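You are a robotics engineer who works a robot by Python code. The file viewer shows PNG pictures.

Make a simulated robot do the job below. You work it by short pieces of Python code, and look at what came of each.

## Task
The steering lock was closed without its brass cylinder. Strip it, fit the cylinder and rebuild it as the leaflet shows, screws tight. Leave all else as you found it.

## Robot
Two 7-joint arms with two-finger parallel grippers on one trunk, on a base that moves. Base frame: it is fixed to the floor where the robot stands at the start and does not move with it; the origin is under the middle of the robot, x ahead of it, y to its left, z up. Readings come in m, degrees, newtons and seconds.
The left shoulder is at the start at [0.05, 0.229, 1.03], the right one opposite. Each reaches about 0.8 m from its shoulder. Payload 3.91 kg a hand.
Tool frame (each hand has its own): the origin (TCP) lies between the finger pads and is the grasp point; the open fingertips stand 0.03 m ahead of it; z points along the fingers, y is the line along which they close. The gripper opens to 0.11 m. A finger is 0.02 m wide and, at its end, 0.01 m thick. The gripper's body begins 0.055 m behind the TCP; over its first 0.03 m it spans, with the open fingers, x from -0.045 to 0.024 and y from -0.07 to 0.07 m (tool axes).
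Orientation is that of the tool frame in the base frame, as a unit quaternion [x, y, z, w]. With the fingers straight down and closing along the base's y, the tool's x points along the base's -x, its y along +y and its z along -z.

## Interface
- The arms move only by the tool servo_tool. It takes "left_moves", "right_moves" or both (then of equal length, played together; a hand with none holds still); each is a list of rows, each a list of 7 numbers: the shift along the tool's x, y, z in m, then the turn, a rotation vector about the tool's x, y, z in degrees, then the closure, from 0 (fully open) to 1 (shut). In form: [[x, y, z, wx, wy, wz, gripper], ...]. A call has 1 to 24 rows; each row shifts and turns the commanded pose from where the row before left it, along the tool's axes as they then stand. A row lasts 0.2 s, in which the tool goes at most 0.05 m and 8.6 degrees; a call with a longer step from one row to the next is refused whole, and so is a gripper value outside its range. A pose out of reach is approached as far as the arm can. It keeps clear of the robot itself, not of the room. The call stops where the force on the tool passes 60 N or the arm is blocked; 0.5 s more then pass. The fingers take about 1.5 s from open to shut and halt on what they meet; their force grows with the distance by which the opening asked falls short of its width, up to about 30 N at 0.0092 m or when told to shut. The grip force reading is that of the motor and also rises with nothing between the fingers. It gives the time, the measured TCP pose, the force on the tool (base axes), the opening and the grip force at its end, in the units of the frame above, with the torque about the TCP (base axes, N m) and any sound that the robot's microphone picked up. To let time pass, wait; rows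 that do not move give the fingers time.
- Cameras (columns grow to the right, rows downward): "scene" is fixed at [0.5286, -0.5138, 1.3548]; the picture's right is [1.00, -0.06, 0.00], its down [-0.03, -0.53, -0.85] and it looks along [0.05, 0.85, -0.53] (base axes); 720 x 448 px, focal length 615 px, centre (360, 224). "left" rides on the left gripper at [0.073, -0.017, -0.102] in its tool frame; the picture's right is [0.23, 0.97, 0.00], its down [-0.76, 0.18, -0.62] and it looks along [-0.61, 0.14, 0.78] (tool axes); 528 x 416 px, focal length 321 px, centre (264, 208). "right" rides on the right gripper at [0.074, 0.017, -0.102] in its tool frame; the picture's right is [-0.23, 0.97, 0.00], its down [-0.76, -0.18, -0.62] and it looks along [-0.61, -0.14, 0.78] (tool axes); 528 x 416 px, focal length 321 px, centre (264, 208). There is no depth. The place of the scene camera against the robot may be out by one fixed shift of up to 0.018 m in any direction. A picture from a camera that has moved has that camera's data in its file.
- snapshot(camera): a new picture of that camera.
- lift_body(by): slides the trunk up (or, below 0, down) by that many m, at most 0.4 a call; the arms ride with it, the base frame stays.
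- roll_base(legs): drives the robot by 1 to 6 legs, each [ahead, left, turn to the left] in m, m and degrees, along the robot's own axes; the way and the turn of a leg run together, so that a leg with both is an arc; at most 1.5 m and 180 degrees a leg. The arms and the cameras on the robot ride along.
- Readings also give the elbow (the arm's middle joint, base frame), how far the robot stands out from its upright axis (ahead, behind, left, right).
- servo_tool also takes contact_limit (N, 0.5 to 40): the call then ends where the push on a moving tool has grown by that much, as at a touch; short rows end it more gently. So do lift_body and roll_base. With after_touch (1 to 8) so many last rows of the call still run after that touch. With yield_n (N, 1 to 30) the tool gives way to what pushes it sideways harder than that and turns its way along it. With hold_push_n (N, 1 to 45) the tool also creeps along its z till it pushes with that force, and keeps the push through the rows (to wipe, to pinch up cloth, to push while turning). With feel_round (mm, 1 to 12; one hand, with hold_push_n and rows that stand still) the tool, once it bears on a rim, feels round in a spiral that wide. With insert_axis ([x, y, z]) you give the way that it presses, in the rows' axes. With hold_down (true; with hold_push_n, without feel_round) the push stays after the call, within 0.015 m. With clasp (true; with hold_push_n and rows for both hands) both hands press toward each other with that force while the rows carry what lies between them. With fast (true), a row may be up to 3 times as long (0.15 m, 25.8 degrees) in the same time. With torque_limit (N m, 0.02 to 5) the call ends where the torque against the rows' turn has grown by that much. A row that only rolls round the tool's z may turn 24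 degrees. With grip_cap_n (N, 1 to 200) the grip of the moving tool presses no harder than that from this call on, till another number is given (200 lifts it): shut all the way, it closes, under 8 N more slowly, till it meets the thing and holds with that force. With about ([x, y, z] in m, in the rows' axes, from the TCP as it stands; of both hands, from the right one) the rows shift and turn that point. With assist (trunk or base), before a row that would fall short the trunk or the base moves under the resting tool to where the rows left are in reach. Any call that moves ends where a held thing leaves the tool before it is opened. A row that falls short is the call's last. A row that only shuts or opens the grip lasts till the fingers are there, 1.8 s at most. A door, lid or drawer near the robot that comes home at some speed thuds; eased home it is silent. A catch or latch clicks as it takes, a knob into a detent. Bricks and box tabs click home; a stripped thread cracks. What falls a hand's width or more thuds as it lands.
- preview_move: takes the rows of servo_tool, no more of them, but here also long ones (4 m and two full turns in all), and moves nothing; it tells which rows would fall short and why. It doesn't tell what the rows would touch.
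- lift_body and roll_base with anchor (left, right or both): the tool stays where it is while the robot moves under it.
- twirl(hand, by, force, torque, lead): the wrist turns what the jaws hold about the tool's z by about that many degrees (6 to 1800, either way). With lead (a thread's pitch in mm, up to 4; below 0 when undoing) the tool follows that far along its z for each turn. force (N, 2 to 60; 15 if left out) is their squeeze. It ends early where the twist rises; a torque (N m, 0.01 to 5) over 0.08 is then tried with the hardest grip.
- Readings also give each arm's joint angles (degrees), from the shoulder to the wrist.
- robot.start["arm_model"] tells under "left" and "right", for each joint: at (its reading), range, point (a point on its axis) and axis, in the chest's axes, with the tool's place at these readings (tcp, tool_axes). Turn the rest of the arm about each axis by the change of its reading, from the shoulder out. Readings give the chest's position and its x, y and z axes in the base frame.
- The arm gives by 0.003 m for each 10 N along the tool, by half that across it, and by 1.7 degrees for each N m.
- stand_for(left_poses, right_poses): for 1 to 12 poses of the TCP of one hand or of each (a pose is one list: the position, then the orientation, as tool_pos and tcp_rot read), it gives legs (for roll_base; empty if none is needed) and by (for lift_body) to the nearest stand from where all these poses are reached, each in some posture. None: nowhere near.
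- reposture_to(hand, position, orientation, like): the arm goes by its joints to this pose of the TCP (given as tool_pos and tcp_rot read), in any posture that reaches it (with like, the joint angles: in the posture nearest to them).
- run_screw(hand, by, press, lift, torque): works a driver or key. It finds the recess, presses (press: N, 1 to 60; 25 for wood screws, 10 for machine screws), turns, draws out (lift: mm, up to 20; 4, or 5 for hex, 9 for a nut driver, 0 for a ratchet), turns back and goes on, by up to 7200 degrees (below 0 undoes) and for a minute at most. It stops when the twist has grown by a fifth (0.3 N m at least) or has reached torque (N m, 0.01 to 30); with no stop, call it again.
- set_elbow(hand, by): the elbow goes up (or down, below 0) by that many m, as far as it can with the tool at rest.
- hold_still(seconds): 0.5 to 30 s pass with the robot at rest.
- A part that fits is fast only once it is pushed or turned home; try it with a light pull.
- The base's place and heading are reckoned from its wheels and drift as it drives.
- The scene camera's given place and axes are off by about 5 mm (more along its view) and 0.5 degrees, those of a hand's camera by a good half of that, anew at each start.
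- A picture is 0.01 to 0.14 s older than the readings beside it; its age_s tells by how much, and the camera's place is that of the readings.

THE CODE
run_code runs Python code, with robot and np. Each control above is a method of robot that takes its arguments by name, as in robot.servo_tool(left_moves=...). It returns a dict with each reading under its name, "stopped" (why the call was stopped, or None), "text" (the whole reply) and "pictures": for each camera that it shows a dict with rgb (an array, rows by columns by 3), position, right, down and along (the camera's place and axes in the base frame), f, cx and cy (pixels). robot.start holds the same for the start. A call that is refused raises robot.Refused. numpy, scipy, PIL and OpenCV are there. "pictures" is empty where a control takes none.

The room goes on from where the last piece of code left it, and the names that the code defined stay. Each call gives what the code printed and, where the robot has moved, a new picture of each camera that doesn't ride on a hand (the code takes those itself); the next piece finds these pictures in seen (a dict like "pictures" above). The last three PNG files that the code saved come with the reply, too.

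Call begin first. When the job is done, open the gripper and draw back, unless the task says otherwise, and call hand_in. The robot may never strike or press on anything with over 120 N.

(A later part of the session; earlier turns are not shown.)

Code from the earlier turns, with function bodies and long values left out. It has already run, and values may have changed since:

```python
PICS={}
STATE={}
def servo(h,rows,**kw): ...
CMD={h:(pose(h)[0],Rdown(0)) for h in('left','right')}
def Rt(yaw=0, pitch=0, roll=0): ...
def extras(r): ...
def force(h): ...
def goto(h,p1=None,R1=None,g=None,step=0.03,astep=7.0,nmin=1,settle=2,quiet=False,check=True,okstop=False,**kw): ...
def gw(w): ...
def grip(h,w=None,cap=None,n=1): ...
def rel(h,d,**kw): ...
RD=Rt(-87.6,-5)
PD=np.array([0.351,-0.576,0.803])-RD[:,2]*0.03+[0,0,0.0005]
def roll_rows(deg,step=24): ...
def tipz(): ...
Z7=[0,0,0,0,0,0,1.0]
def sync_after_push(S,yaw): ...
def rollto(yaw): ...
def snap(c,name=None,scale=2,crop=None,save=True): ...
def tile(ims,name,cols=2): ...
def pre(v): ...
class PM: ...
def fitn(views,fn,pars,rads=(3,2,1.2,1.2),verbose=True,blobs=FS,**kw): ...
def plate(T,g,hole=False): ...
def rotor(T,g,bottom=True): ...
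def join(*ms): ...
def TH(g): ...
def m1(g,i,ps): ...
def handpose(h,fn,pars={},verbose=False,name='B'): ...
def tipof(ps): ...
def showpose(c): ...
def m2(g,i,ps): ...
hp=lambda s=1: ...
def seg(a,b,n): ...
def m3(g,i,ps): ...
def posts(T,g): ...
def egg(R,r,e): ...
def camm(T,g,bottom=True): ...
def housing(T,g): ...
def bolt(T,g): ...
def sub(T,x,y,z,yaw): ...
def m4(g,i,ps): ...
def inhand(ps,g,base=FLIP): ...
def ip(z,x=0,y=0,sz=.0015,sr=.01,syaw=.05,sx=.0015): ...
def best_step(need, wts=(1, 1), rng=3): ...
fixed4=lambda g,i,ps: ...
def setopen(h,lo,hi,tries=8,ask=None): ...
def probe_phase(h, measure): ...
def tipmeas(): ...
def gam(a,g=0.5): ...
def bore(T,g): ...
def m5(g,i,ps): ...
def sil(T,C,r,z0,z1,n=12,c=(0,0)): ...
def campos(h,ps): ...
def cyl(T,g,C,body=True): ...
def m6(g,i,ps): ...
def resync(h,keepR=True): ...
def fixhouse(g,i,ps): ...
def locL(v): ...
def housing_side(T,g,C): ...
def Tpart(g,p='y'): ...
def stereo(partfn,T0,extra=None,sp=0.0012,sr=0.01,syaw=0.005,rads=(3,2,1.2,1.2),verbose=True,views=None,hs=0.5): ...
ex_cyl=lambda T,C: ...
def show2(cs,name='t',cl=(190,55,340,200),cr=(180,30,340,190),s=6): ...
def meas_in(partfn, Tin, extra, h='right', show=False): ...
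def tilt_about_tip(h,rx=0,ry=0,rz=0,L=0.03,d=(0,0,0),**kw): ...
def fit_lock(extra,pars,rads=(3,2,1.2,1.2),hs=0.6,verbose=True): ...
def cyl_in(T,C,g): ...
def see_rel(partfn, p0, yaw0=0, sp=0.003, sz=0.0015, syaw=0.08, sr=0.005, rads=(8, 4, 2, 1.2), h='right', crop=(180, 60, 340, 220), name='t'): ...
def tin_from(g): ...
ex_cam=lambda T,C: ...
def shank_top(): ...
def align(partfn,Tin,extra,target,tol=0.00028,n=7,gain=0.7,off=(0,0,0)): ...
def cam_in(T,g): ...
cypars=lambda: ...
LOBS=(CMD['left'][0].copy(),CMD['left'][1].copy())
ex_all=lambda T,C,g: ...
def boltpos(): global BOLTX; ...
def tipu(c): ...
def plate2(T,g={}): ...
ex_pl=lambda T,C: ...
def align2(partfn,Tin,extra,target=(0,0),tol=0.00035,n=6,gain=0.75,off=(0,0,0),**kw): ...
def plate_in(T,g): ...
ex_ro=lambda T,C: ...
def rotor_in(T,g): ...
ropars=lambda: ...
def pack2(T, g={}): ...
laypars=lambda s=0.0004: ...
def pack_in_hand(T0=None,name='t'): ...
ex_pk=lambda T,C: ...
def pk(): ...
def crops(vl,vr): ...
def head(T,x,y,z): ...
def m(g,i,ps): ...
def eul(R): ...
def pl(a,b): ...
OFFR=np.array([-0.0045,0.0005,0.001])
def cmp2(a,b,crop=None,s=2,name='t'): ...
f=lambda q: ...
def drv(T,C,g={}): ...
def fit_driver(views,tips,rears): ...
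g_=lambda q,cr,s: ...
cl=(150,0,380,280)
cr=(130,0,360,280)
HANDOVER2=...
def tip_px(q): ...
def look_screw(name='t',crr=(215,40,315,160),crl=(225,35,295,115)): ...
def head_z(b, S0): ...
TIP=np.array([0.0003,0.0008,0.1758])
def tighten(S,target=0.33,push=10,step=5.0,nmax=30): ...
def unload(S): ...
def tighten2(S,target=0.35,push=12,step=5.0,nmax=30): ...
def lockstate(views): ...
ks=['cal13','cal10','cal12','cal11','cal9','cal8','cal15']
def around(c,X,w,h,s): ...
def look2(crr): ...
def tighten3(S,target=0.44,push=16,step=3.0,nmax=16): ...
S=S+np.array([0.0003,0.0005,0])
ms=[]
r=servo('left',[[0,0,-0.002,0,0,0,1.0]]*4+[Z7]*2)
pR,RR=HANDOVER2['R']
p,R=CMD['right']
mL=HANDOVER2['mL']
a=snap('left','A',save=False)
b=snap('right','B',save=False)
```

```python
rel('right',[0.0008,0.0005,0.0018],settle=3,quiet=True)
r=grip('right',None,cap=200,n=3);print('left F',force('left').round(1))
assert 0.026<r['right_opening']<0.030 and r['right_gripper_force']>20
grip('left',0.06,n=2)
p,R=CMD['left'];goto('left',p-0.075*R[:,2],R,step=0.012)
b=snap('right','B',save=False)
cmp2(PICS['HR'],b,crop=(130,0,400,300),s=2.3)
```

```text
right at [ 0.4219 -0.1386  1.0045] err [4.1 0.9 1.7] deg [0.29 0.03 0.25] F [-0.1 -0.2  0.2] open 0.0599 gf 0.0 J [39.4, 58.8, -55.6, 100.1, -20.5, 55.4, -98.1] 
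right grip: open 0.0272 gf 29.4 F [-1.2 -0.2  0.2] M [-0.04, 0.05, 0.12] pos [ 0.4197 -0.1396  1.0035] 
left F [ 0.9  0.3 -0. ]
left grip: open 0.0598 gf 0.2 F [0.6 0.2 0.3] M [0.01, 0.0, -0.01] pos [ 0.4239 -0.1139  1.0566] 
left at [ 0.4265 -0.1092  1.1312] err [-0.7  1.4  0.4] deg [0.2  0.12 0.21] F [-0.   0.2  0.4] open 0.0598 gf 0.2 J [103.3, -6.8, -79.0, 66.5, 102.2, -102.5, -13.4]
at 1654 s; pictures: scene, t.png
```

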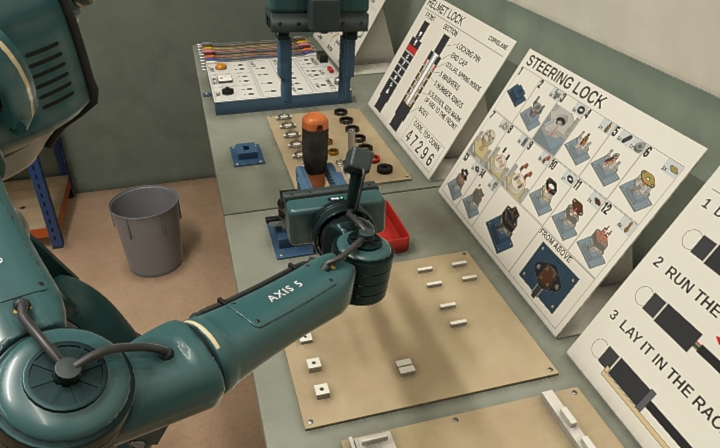

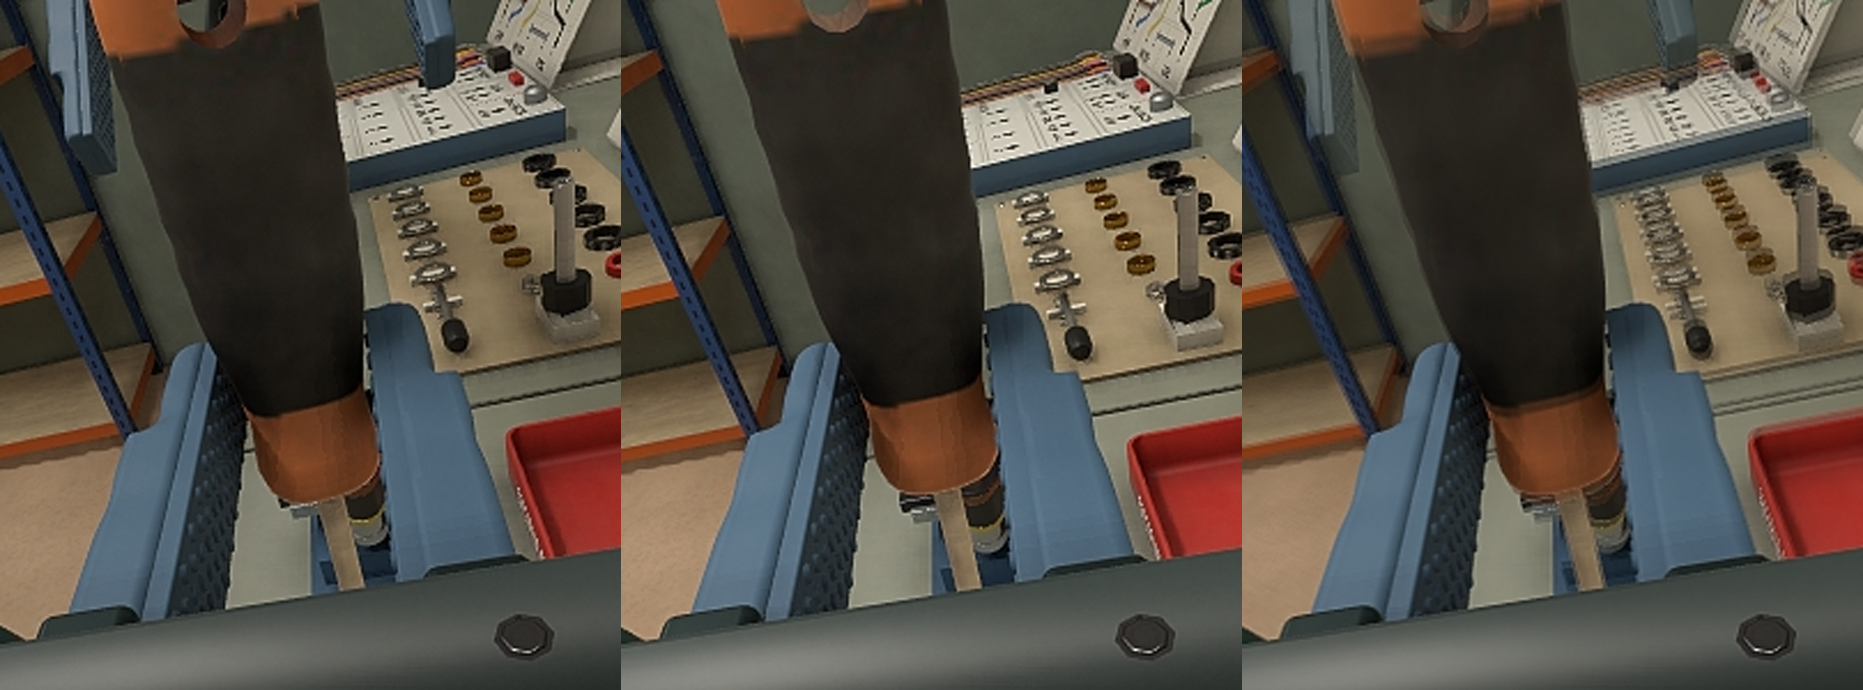

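```python
goto('left',[0.43,0.22,1.10],Rt(-90),g=0,quiet=True)
goto('right',np.array([0.40,-0.36,1.0])+OFFR,Rt(-90,-5),astep=5,quiet=True)
goto('right',PD+OFFR+[0,0,0.14],RD,step=0.025,quiet=True)
goto('right',PD+OFFR+[0,-0.001,0.012],RD,step=0.012,settle=3)
r=goto('right',PD+OFFR+[0,-0.001,-0.005],RD,step=0.001,contact_limit=2,okstop=True,settle=0)
b=snap('right','B',save=False)
cmp2(PICS['D6'],b,crop=(130,0,400,300),s=2.3)
```

```text
right at [ 0.4    -0.3593  1.0018] err [4.5 0.2 0.8] deg [ 0.34  0.33 -0.15] F [ 0.2 -0.  -0.1] open 0.027 gf 29.8 J [72.7, 75.7, -66.3, 110.1, -87.0, 95.2, -55.9] 
right at [ 0.3502 -0.58    0.8459] err [ 3.6 -0.9 -0.5] deg [ 0.01  0.26 -0.12] F [0.1 0.  0. ] open 0.027 gf 29.6 J [52.5, 86.9, -75.7, 79.6, -82.2, 68.1, -102.4] 
right at [ 0.3503 -0.5784  0.8352] err [3.7 0.7 5.8] deg [ 0.01  0.26 -0.03] F [ 0.6 -0.4  0.1] open 0.027 gf 29.9 J [51.4, 85.9, -76.2, 78.5, -82.1, 66.6, -102.8] ['stopped in row 15 (right hand): the force on the tool change']
at 1669 s; pictures: scene, t.png
```

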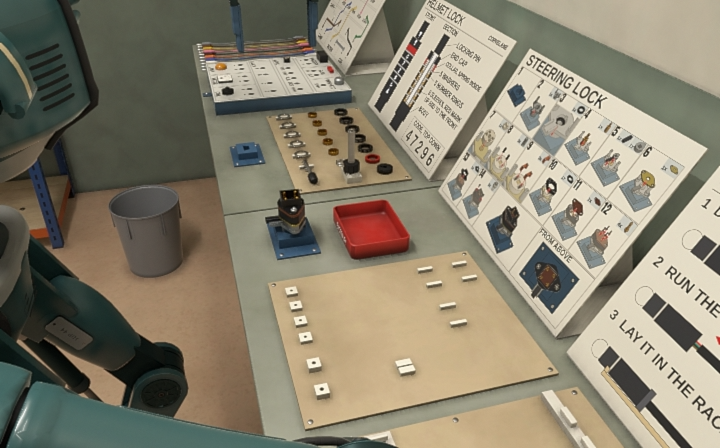

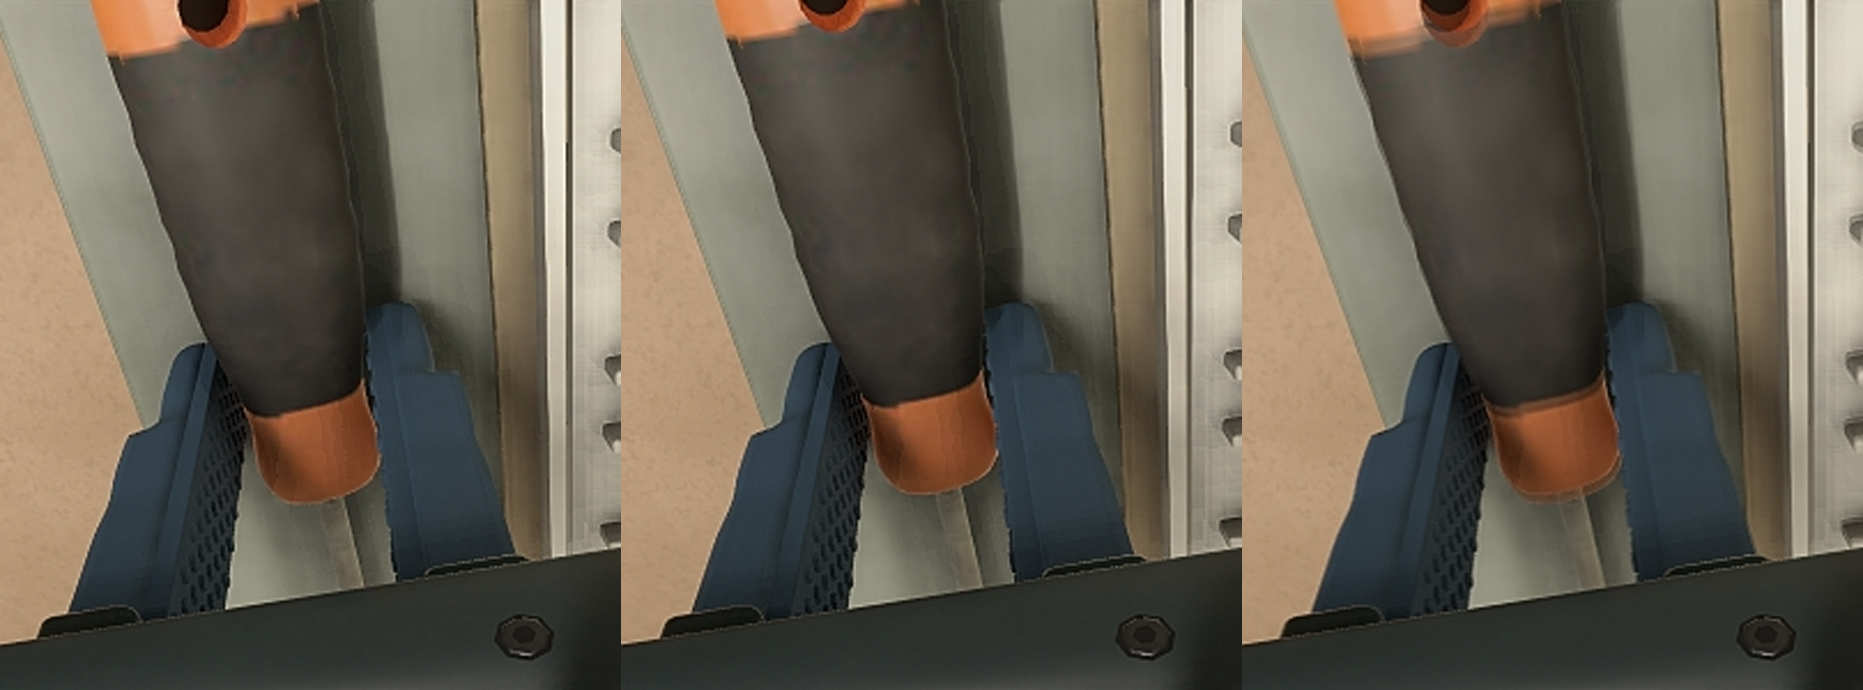

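```python
grip('right',0.036,n=4)
b1=snap('right','B',save=False)
grip('right',0.05,n=8)
b2=snap('right','B',save=False)
rel('right',[0,0,0.03],step=0.006,quiet=True)
goto('right',PICS['D0']['cmd'][0]+OFFR,PICS['D0']['cmd'][1],step=0.02,settle=6,quiet=True)
b3=snap('right','B',save=False)
tile([g_(b1,(130,0,400,300),1.7),g_(b2,(130,0,400,300),1.7),g_(PICS['D0'],(130,0,400,300),1.7),g_(b3,(130,0,400,300),1.7)],'t',cols=4)
```

```text
right grip: open 0.0358 gf 0.0 F [-0.2  0.   0.2] M [0.04, -0.04, -0.03] pos [ 0.3503 -0.5784  0.8352] 
right grip: open 0.0502 gf 0.1 F [-0.1  0.   0.2] M [0.03, 0.04, -0.02] pos [ 0.3503 -0.5784  0.8352] 
right at [ 0.3604 -0.5585  0.951 ] err [4.9 1.  0. ] deg [0.09 0.07 0.3 ] F [-0.1  0.2  0.3] open 0.0502 gf 0.0 J [59.4, 91.6, -65.6, 91.2, -89.2, 83.8, -90.5]
at 1678 s; pictures: scene, t.png
```

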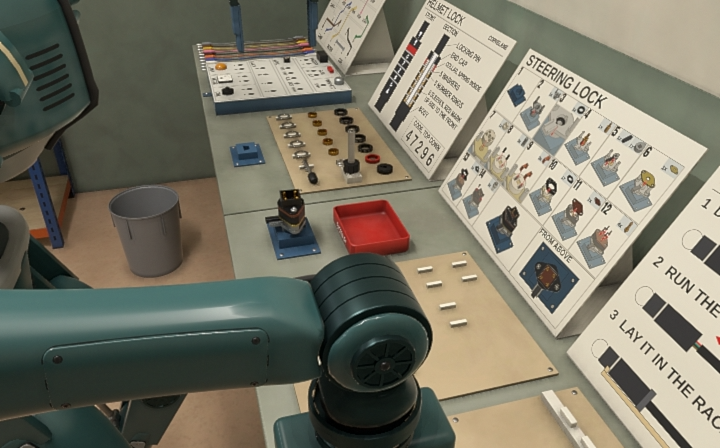

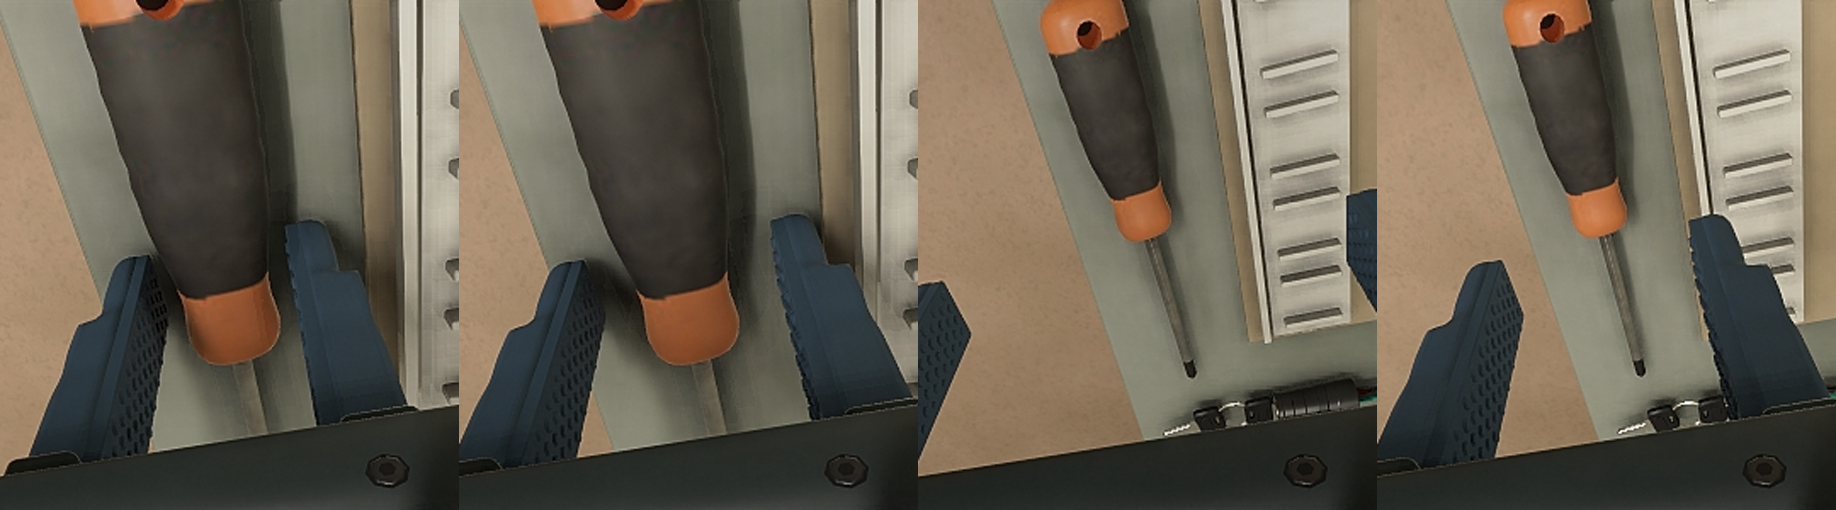

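```python
goto('right',np.array([0.42,-0.25,0.99]),Rt(-90),g=0,quiet=True)
goto('right',[0.414,-0.03,0.97],Rt(-90,-15),step=0.025,quiet=True)
fin={}
import io,contextlib
with contextlib.redirect_stdout(io.StringIO()):
    for i in(13,10,12,11,9,8,15):
        q=PICS['cal%d'%i]
        goto('right',q['cmd'][0]+[-0.0035,0.001,0],q['cmd'][1],settle=4,quiet=True);fin['cal%d'%i]=snap('right','F%d'%i,save=False)
    goto('right',[0.41,0.0,0.99],Rt(-30),quiet=True)
    goto('right',[0.40,-0.25,1.03],Rt(-45),quiet=True)
    goto('left',LOBS[0]-0.05*LOBS[1][:,2],LOBS[1],astep=5,quiet=True)
    goto('left',LOBS[0],LOBS[1],step=0.015,settle=4,quiet=True)
    a=snap('left','A',save=False)
    goto('left',LOBS[0]-0.05*LOBS[1][:,2],LOBS[1],step=0.02,quiet=True)
    goto('left',[0.38,0.27,1.08],Rt(-45),astep=5,quiet=True)
g2_,cs2=lockstate([fin[k] for k in ks])
tile([around(cs2[0],[0.4125,0.046,0.866],150,130,4.2),around(cs2[6],[0.4125,0.046,0.866],150,130,4.2),np.ascontiguousarray(g_(a,(195,60,345,190),4.2)[::-1,::-1])],'t',cols=3)
s=snap('scene','S1',save=False)
tile([PICS['S0']['rgb'],s['rgb']],'t2',cols=2)
```

```text
{'hx': np.float64(412.65), 'hy': np.float64(46.01), 'hz': np.float64(848.78), 'hyaw': np.float64(-1.53), 'hrx': np.float64(0.02), 'hry': np.float64(-0.52), 'kx': np.float64(0.09), 'ky': np.float64(-0.05), 'kz': np.float64(0.13), 'kyaw': np.float64(-1.13), 'bx': np.float64(-43.43), 'by': np.float64(-0.44)}
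R 7 [  0.73 -28.8   24.79] 0.31
L 7 [-0.02 29.34 24.6 ] 0.29
at 1712 s; pictures: scene, t.png, t2.png
```

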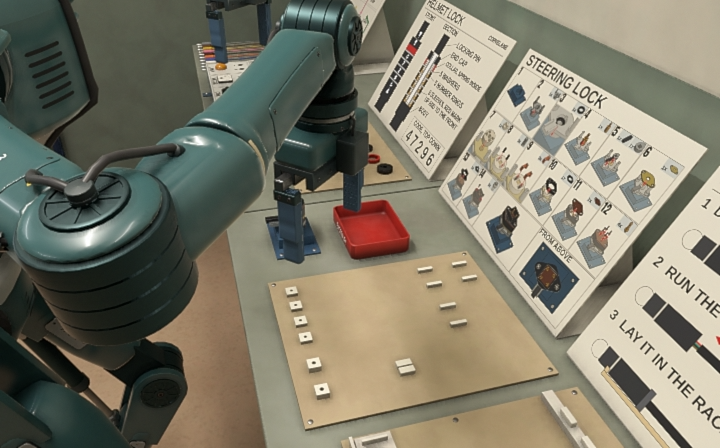

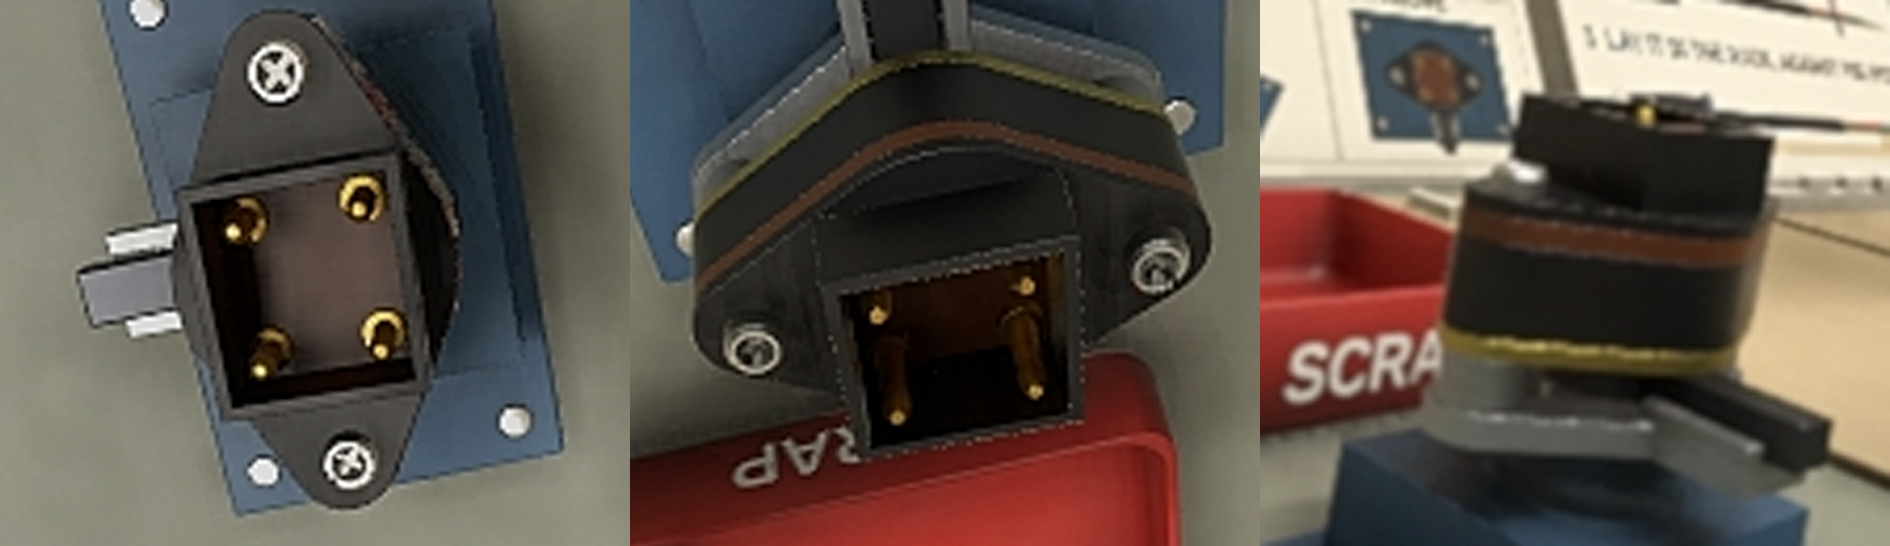

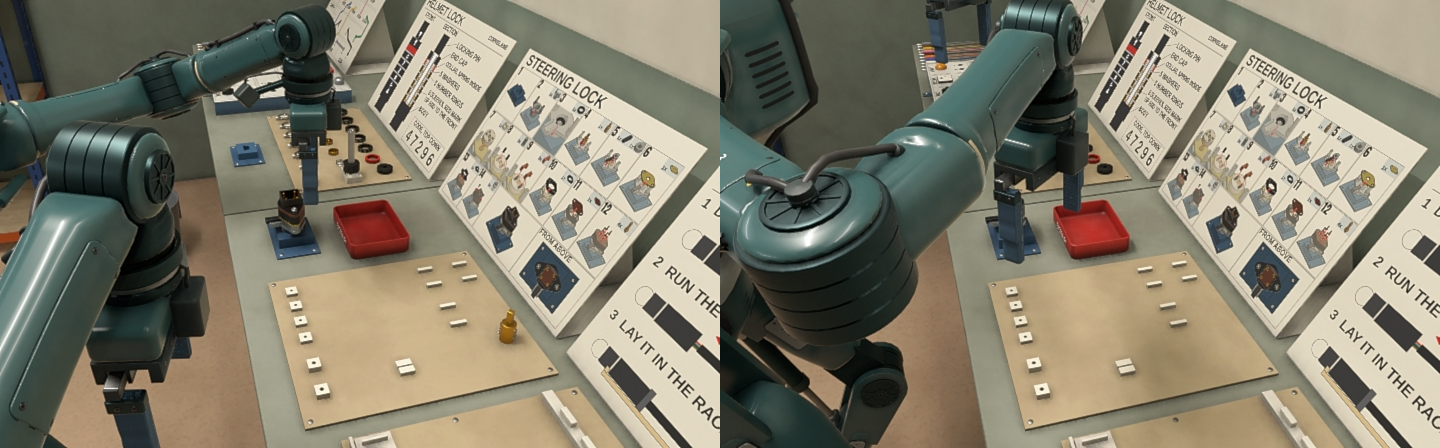

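```python
goto('right',[0.30,-0.45,1.05],Rt(-70),g=0)
goto('left',[0.32,0.33,1.10],Rt(-20),g=0)
r=robot.hold_still(seconds=2);print(r['left_opening'],r['right_opening'],extras(r))
s=snap('scene','S1',save=False)
A=PICS['S0']['rgb'].astype(float);B=s['rgb'].astype(float);B*=A[200:420,440:].mean()/B[200:420,440:].mean()
d=np.clip(np.abs(A-B).mean(2)*4,0,255).astype(np.uint8)
tile([s['rgb'],np.repeat(d[...,None],3,2)],'t',cols=2)
```

```text
right at [ 0.3033 -0.4515  1.0495] err [ 3.3 -1.5 -0.5] deg [0.56 0.12 0.  ] F [ 0.  -0.3  0.4] open 0.1101 gf 0.1 J [80.8, 99.0, -68.1, 118.5, -82.1, 100.4, -89.5] 
left at [0.3197 0.329  1.1008] err [-0.3 -1.   0.8] deg [-0.21 -0.3   0.12] F [-0.5 -0.1 -0. ] open 0.1095 gf 0.1 J [100.4, 80.1, -75.2, 126.3, 106.8, -108.4, 29.3] 
0.1095 0.1101 []
at 1718 s; pictures: scene, t.png
```

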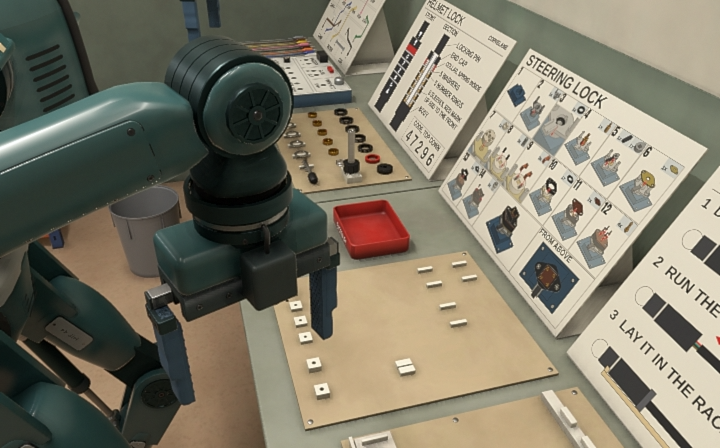

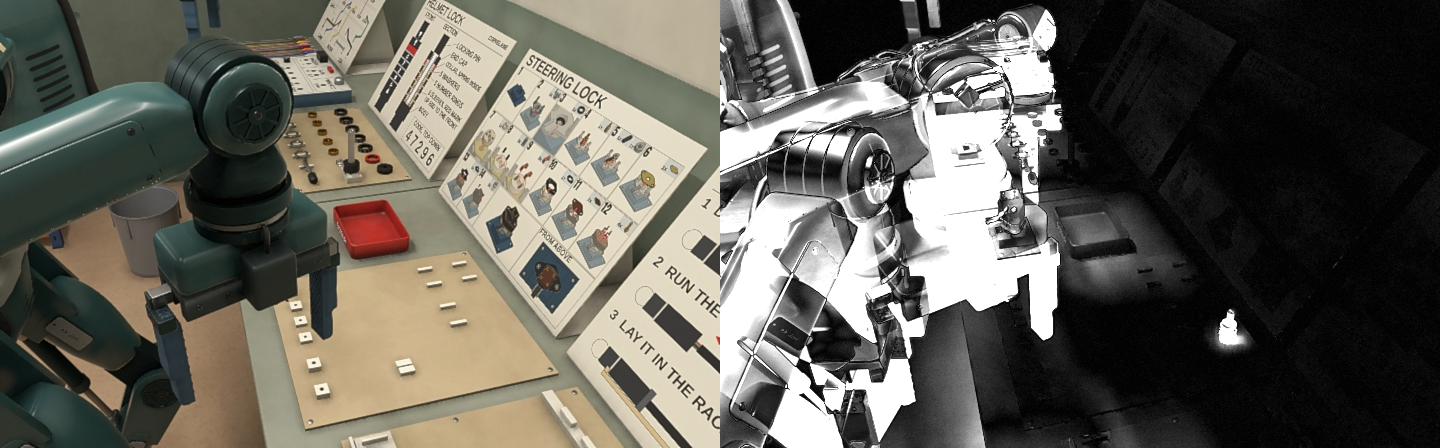

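Request:
hand_in()

```text
Handed in.
```

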